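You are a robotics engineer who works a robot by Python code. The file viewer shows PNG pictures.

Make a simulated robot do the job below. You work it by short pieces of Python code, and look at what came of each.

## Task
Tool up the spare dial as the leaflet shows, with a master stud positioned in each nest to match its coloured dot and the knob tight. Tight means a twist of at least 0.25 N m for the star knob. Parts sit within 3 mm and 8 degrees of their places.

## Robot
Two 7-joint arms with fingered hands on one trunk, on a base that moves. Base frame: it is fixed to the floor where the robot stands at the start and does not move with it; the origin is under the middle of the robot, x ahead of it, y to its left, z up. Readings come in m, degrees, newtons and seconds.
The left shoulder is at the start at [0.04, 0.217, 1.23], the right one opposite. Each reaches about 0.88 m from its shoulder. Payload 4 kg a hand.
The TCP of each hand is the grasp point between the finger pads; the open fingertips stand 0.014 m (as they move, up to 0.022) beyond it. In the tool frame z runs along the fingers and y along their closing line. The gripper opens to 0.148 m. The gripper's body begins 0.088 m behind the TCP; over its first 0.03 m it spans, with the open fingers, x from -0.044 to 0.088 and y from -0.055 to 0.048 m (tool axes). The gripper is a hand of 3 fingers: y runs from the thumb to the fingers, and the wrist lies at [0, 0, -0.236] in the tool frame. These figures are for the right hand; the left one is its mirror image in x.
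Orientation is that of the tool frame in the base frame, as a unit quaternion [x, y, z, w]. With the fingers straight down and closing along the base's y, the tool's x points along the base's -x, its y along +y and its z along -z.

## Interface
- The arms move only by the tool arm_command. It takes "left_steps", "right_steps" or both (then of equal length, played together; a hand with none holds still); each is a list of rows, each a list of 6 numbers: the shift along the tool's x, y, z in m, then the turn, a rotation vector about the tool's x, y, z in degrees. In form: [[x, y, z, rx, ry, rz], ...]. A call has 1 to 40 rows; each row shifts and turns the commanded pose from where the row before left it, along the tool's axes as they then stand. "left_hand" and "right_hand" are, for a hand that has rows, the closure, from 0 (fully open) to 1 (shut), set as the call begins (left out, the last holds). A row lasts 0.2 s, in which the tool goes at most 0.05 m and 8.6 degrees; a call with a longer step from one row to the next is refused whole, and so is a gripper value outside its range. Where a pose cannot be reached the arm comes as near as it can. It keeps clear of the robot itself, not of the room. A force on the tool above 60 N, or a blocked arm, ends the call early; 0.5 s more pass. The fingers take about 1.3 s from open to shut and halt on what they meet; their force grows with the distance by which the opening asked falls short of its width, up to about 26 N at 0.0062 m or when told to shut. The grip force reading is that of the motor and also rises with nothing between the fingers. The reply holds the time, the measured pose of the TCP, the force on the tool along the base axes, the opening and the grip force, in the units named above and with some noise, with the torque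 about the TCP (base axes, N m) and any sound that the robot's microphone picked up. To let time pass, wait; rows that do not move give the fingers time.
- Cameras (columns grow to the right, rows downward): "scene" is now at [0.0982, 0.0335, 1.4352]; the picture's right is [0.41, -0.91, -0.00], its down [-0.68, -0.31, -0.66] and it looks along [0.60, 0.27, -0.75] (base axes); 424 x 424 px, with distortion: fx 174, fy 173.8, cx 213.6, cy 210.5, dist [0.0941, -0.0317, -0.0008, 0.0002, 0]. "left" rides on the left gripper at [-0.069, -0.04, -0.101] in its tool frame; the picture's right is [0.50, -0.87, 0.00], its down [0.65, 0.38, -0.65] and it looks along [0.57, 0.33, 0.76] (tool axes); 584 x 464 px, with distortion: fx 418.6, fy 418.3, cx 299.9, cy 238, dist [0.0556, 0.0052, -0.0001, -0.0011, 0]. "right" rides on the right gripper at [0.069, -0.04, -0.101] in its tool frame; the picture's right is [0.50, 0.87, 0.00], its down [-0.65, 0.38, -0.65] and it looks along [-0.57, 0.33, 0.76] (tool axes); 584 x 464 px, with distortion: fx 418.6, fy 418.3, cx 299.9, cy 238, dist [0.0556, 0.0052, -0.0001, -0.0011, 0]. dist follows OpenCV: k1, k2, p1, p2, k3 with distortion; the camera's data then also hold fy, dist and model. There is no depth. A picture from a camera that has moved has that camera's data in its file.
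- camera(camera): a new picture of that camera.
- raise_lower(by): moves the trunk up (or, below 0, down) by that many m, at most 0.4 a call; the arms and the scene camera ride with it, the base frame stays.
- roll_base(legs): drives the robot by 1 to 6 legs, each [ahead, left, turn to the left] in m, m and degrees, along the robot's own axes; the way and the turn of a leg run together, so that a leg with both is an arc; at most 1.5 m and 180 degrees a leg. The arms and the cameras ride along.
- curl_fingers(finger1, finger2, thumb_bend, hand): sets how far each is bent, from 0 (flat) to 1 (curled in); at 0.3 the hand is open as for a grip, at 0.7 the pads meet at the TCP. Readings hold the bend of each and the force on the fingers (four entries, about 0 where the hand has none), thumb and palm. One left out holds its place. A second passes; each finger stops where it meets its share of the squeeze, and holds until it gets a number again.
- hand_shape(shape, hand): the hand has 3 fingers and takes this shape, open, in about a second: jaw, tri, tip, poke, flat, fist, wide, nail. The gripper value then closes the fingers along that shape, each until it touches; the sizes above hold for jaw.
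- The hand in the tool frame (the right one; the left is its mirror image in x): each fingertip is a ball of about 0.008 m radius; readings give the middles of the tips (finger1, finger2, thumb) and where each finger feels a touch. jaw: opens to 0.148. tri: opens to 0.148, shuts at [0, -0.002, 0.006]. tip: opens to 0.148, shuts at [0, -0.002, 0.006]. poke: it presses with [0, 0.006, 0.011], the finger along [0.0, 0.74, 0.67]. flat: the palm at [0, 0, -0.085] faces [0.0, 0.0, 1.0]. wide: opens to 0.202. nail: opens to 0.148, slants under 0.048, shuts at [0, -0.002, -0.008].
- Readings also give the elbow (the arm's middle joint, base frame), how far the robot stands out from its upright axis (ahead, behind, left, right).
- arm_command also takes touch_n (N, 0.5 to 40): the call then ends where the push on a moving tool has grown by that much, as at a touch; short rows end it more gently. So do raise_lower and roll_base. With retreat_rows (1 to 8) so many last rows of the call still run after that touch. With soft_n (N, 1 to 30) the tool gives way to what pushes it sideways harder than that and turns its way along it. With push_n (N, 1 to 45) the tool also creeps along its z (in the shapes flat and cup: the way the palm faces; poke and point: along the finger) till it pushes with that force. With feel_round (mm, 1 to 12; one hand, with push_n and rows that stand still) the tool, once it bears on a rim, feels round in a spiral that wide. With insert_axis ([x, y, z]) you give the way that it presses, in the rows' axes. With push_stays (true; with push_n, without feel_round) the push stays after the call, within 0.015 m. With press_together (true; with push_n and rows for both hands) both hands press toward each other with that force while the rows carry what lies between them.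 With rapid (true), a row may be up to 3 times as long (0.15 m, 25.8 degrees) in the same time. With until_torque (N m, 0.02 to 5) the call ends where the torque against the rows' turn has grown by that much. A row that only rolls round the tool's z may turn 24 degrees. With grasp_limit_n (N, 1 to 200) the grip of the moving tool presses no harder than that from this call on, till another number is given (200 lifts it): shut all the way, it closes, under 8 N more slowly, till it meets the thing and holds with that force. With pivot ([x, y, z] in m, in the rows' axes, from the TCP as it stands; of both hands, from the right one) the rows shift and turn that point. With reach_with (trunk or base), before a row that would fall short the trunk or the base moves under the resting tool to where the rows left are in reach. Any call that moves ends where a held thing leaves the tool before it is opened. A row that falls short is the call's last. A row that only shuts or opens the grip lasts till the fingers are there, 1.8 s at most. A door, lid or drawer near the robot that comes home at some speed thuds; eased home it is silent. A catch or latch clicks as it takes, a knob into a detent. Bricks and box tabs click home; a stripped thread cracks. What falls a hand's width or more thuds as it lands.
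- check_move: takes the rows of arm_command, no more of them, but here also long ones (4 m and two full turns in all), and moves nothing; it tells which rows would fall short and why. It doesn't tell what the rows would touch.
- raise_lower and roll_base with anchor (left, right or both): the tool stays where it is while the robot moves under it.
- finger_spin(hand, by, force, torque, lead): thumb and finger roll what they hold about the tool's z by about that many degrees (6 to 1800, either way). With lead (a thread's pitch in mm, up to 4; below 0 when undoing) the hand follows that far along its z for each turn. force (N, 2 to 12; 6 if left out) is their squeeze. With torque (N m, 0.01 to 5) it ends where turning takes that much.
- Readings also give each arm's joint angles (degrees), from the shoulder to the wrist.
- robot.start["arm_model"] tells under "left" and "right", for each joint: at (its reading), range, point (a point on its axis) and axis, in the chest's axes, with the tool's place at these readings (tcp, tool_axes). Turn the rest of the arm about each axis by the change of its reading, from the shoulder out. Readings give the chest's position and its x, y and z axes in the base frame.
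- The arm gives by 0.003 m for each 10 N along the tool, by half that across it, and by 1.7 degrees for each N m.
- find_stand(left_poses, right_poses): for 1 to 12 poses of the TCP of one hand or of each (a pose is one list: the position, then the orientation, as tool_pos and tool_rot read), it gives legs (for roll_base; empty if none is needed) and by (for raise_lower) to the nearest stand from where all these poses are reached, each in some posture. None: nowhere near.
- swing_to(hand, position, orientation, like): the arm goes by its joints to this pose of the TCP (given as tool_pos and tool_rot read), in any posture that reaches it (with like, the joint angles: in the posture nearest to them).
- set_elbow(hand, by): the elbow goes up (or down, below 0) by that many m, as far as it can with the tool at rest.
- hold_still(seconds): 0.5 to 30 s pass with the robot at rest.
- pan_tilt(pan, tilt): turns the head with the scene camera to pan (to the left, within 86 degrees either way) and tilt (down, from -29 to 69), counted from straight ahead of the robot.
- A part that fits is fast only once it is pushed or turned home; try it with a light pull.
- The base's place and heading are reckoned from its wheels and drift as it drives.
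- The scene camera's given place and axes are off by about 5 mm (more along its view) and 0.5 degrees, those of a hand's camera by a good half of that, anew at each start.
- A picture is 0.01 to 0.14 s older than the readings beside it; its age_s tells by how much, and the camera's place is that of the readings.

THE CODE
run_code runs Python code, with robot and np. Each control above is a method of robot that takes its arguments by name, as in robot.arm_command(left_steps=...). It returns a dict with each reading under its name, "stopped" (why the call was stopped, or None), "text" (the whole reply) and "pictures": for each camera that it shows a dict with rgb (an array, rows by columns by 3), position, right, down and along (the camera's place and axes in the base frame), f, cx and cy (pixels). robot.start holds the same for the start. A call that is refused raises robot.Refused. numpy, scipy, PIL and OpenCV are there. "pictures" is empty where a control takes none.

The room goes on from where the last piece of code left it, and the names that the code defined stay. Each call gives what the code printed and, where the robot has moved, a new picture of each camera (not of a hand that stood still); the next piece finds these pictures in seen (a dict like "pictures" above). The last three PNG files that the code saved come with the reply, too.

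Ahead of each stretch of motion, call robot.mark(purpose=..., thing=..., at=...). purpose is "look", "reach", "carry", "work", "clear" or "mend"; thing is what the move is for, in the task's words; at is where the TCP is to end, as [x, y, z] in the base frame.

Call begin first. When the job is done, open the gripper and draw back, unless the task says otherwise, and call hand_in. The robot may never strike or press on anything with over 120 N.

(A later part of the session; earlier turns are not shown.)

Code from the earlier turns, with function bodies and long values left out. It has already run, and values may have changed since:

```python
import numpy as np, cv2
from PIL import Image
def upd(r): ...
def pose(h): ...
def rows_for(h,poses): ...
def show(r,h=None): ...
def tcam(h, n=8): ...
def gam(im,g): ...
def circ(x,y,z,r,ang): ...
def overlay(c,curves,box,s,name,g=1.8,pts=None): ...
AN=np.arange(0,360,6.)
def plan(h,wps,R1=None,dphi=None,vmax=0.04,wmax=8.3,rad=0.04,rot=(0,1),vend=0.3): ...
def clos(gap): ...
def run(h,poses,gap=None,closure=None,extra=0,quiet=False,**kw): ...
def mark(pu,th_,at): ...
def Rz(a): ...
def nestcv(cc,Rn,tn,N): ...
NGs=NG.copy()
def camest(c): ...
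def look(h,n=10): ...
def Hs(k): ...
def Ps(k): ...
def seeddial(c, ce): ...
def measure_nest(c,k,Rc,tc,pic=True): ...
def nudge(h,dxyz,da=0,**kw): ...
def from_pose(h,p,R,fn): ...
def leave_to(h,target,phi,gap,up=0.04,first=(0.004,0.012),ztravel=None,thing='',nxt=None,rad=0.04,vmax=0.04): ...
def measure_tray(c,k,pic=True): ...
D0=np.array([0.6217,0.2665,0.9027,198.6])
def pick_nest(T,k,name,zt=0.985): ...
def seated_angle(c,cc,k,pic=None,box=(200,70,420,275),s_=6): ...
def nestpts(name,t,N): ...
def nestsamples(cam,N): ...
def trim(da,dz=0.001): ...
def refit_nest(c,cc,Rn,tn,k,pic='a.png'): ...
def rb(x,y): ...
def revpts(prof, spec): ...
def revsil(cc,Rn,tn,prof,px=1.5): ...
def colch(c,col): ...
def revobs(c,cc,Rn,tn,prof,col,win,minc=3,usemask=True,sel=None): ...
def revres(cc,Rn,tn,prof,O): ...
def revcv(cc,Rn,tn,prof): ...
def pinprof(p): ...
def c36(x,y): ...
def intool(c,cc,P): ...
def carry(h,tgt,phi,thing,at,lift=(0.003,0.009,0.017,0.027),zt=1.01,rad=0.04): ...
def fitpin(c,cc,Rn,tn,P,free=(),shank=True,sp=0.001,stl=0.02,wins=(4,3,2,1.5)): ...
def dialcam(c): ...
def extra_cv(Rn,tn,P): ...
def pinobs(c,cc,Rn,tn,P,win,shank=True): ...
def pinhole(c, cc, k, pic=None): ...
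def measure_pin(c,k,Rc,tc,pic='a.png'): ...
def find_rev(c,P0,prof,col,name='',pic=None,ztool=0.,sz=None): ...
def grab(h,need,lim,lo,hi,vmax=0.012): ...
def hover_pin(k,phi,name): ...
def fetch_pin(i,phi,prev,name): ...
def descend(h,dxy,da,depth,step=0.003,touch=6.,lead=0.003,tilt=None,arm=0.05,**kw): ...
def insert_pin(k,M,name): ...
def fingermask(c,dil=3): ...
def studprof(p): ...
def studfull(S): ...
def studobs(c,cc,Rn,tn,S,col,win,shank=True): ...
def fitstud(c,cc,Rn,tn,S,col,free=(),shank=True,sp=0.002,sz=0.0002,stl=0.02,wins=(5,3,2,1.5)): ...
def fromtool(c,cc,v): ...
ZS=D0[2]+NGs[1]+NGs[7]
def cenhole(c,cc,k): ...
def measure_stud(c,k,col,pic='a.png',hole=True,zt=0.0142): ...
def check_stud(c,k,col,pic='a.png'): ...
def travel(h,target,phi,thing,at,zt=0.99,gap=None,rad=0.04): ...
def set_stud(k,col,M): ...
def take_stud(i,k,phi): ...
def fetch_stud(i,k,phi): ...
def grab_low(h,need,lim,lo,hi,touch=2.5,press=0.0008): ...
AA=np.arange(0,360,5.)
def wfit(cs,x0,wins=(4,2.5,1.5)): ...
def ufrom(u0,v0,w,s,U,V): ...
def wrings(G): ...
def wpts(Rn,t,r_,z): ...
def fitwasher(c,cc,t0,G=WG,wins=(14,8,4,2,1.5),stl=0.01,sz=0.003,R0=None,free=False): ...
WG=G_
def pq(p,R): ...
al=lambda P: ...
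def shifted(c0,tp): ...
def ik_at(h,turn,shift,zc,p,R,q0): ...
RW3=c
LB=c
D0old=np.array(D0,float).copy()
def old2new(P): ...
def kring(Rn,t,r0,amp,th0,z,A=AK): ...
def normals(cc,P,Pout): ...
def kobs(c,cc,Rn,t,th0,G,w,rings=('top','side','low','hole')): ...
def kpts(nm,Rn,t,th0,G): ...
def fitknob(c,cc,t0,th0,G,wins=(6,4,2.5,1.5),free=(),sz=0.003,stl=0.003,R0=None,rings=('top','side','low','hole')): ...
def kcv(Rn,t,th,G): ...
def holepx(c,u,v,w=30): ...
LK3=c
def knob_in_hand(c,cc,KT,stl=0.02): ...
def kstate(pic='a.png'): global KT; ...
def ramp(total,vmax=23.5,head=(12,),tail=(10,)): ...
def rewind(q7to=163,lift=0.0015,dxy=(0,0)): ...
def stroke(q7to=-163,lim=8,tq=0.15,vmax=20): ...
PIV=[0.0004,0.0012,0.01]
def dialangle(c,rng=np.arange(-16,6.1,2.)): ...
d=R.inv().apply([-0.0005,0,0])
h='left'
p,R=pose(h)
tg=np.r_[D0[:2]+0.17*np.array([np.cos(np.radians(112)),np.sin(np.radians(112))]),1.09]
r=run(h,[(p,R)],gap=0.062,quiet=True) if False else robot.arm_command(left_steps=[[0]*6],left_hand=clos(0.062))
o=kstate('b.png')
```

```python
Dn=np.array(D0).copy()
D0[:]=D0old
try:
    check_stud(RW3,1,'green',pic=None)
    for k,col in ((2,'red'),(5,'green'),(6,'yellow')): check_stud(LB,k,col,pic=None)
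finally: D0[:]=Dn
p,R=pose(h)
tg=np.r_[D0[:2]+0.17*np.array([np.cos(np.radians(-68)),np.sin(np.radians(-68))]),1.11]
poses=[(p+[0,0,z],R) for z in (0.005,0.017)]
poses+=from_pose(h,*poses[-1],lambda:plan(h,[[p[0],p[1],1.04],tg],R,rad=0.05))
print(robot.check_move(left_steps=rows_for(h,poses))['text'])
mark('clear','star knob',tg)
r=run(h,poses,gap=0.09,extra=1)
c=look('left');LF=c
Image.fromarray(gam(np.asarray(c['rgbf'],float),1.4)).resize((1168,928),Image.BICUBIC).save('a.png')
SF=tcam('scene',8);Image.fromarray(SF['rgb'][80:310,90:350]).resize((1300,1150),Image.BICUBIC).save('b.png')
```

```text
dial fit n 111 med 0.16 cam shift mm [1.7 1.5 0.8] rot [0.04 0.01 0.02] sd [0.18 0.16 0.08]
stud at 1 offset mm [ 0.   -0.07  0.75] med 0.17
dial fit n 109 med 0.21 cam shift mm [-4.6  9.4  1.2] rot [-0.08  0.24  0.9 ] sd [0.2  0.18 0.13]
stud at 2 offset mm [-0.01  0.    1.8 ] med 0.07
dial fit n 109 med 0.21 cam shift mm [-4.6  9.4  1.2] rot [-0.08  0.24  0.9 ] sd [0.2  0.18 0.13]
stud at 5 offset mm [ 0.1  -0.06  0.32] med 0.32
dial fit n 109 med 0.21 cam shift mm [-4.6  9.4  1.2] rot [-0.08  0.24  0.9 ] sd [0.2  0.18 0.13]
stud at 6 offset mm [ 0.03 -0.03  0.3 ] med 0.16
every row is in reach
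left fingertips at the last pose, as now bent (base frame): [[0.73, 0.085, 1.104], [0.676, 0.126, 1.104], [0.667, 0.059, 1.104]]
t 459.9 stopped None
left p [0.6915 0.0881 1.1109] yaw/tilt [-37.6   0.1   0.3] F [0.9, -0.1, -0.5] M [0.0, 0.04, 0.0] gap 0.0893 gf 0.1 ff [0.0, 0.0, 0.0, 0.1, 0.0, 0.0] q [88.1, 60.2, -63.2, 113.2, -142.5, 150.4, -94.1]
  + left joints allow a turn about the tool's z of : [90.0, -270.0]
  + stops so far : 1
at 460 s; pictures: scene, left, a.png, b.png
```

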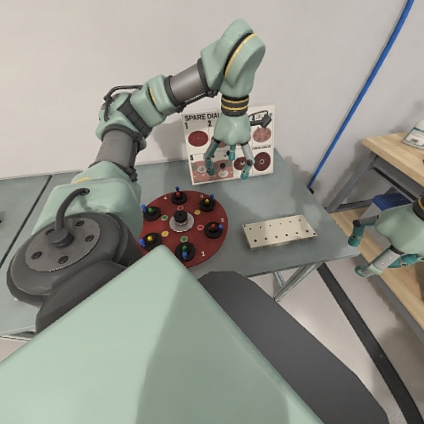

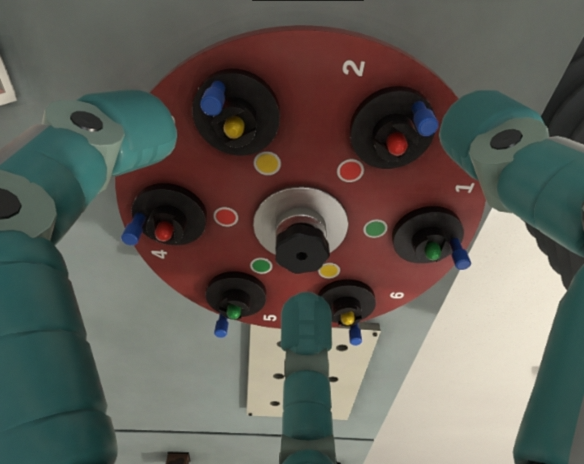

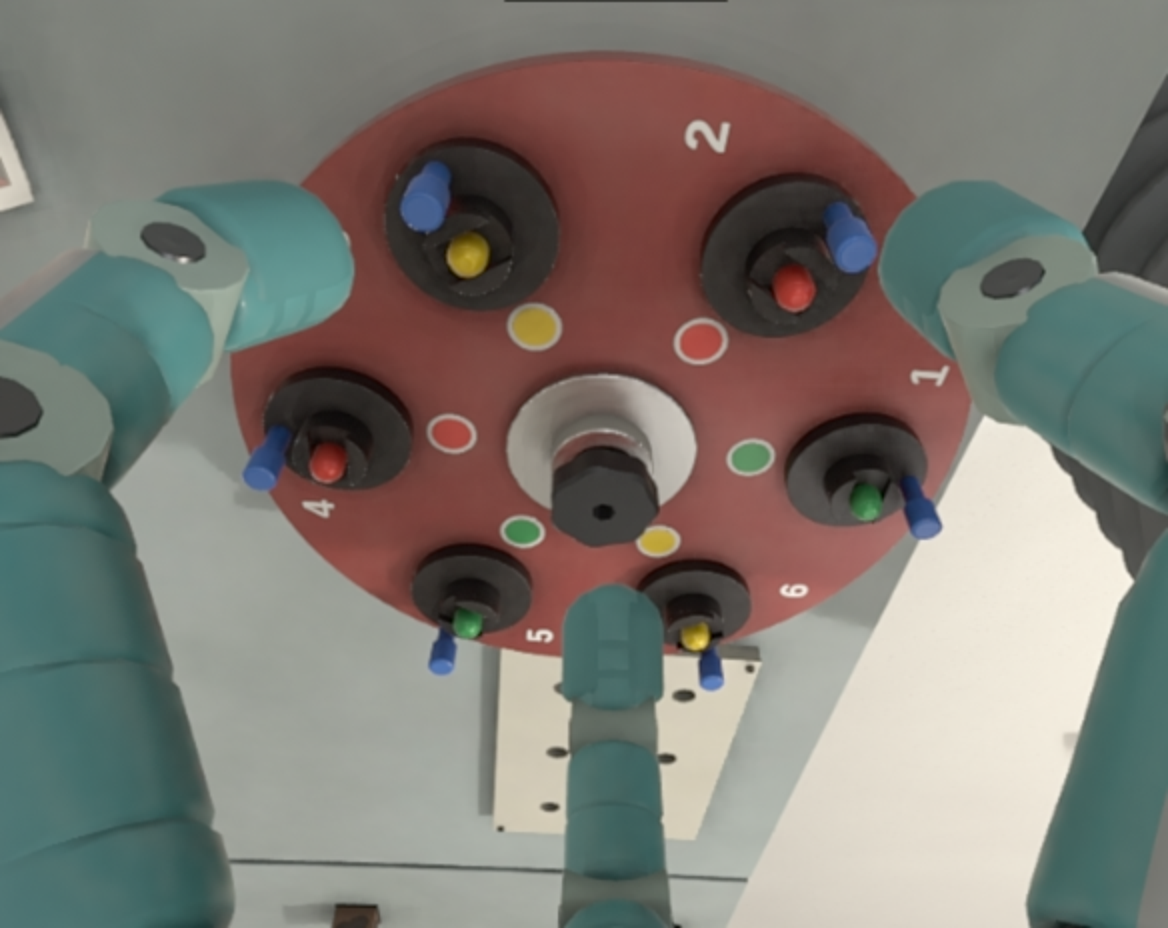

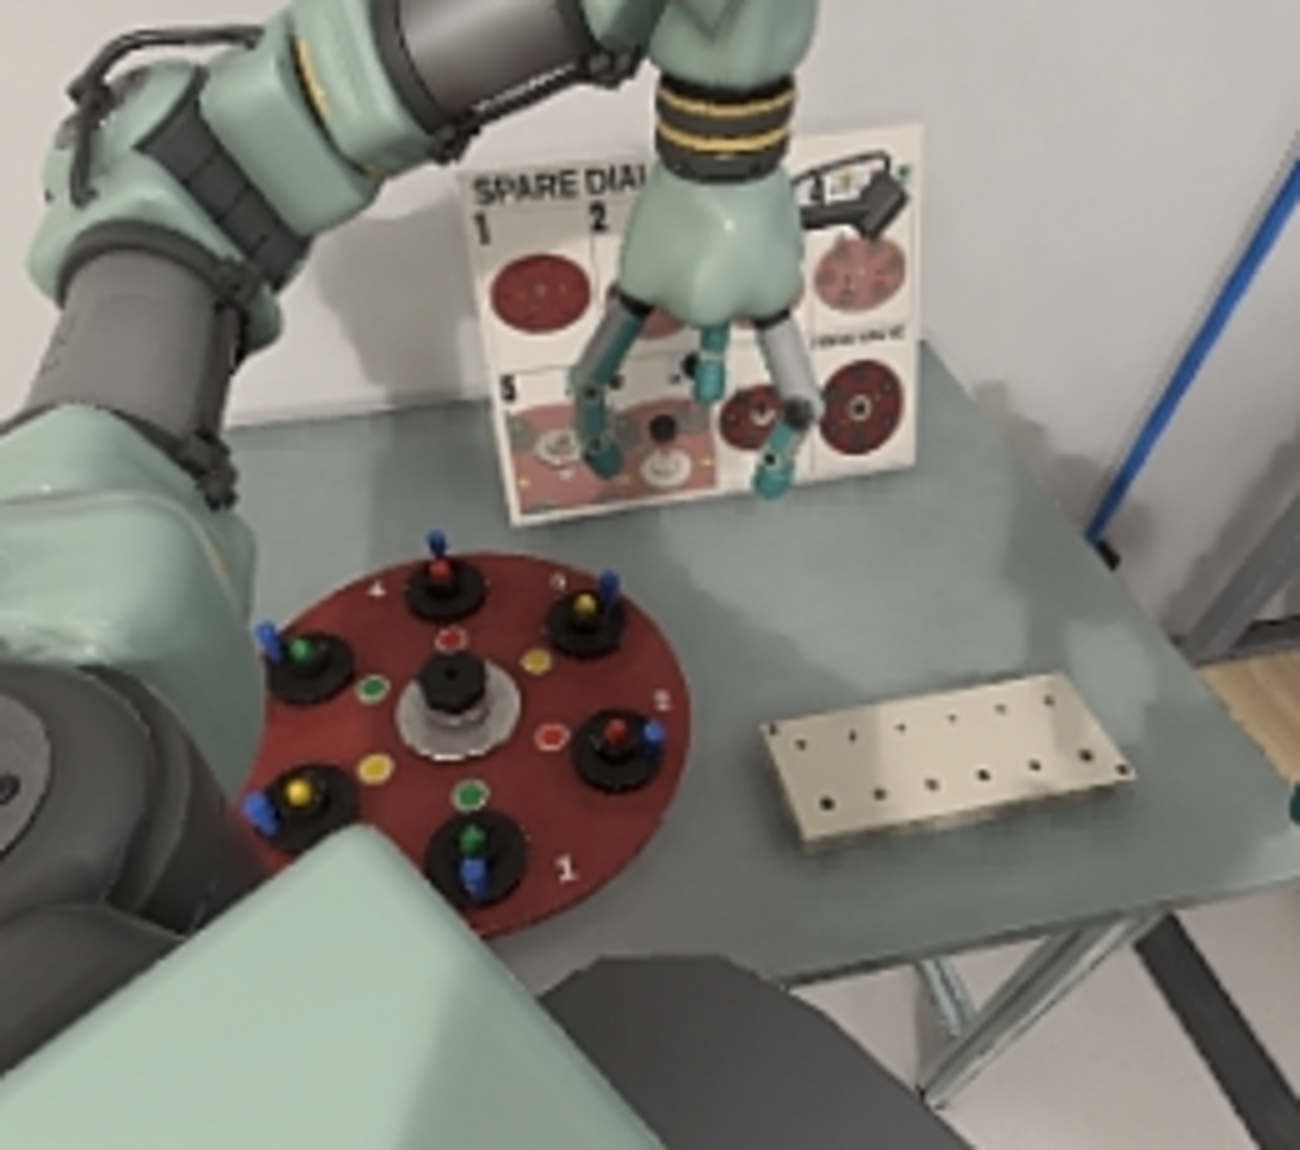

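```python
import io,contextlib
cc=dialcam(LF)
for k,col in zip(range(1,7),['green','red','yellow','red','green','yellow']):
    b=io.StringIO()
    with contextlib.redirect_stdout(b): check_stud(LF,k,col,pic=None)
    print(col,b.getvalue().strip().split('\n')[-1])
cv_=[circ(*Ps(k),0.943,0.005,AN[::3]) for k in range(1,7)]+[circ(*Hs(k),ZS+0.008,0.0068,AN[::3]) for k in range(1,7)]+[circ(*D0[:2],0.9077,WG['rf'],AA),circ(*D0[:2],0.9485,0.005,AA)]
for k in range(1,7): cv_+=[x[::2] for x in nestcv(cc,Rz(D0[3]+60*(k-1)),np.r_[Hs(k),D0[2]+NGs[1]],NGs)]
overlay(cc,cv_,(110,50,490,360),4,'a.png',g=1.6)
```

```text
dial fit n 261 med 0.13 cam shift mm [ 0.4 -0.8 -0.1] rot [0.21 0.07 0.07] sd [0.16 0.18 0.09]
green stud at 1 offset mm [-0.02 -0.02  0.74] med 0.14
red stud at 2 offset mm [0.04 0.04 1.84] med 0.18
yellow stud at 3 offset mm [-0.01 -0.   -0.8 ] med 0.08
red stud at 4 offset mm [ 0.02 -0.    1.48] med 0.10
green stud at 5 offset mm [0.01 0.   1.43] med 0.07
yellow stud at 6 offset mm [-0.02 -0.01  0.08] med 0.08
at 460 s; pictures: a.png
```

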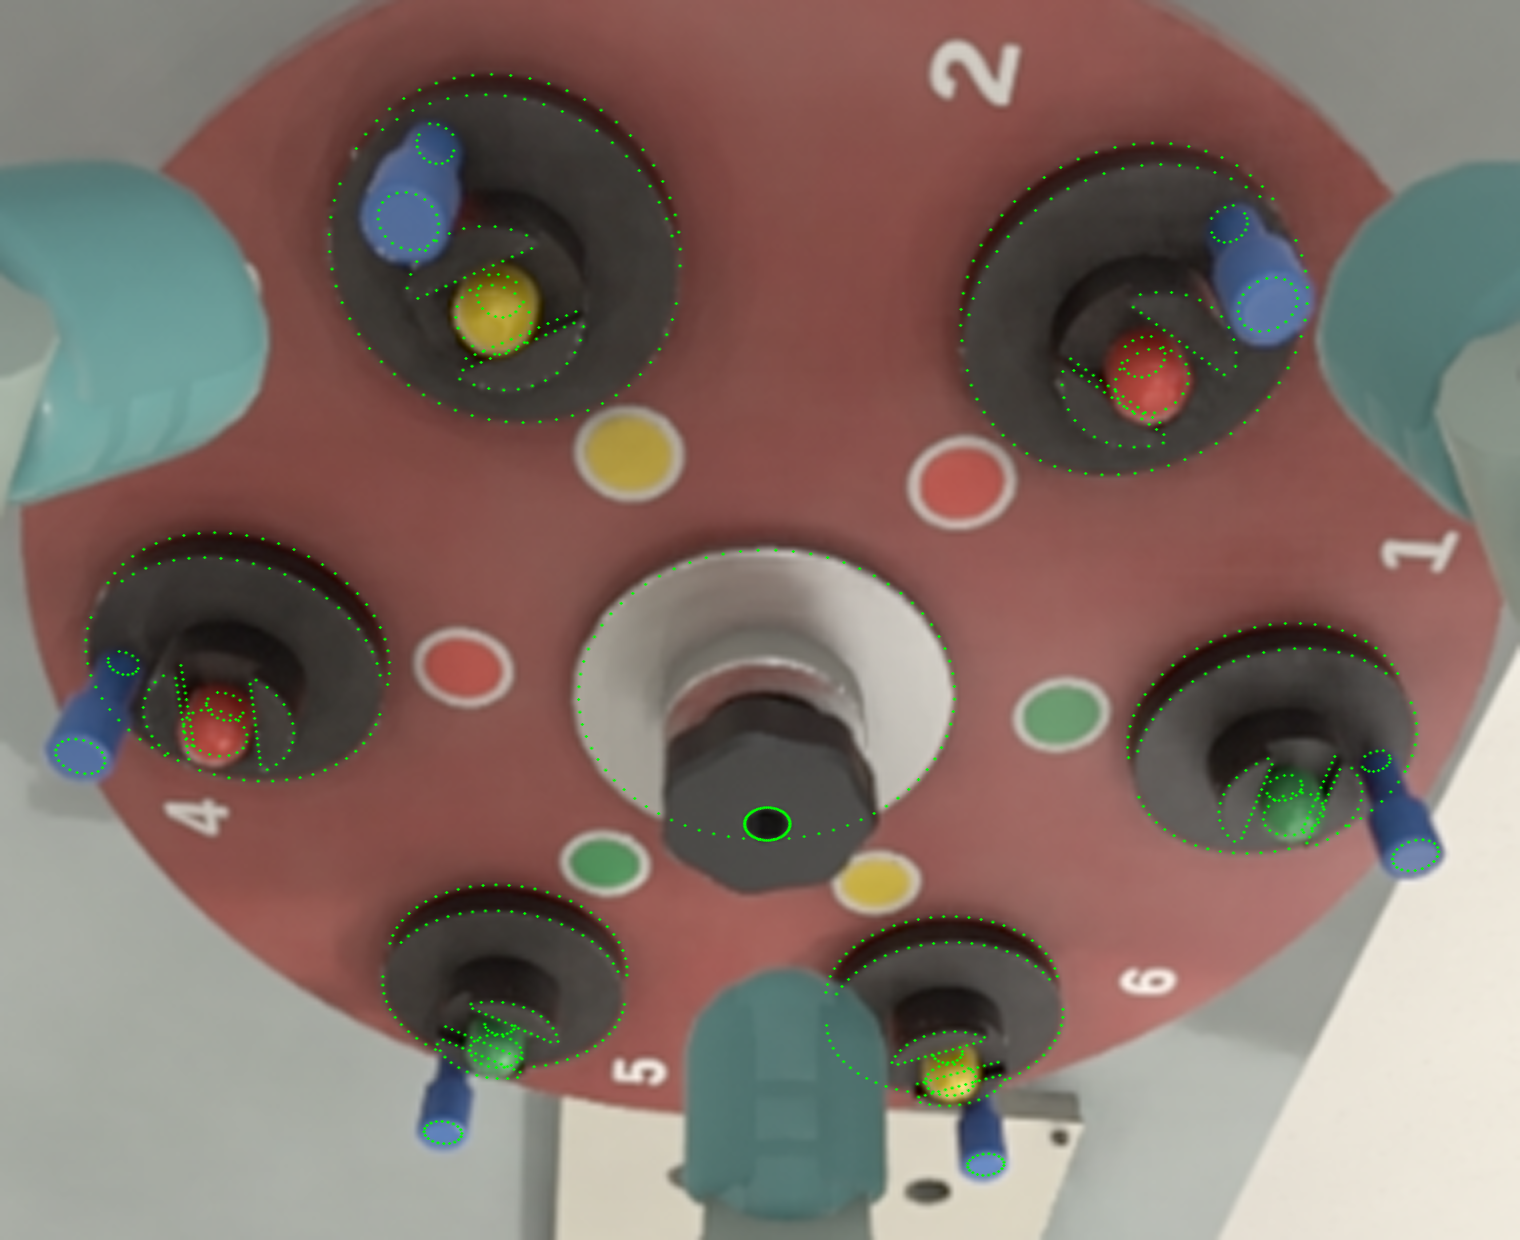

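Request:
hand_in()

```text
Handed in.
```

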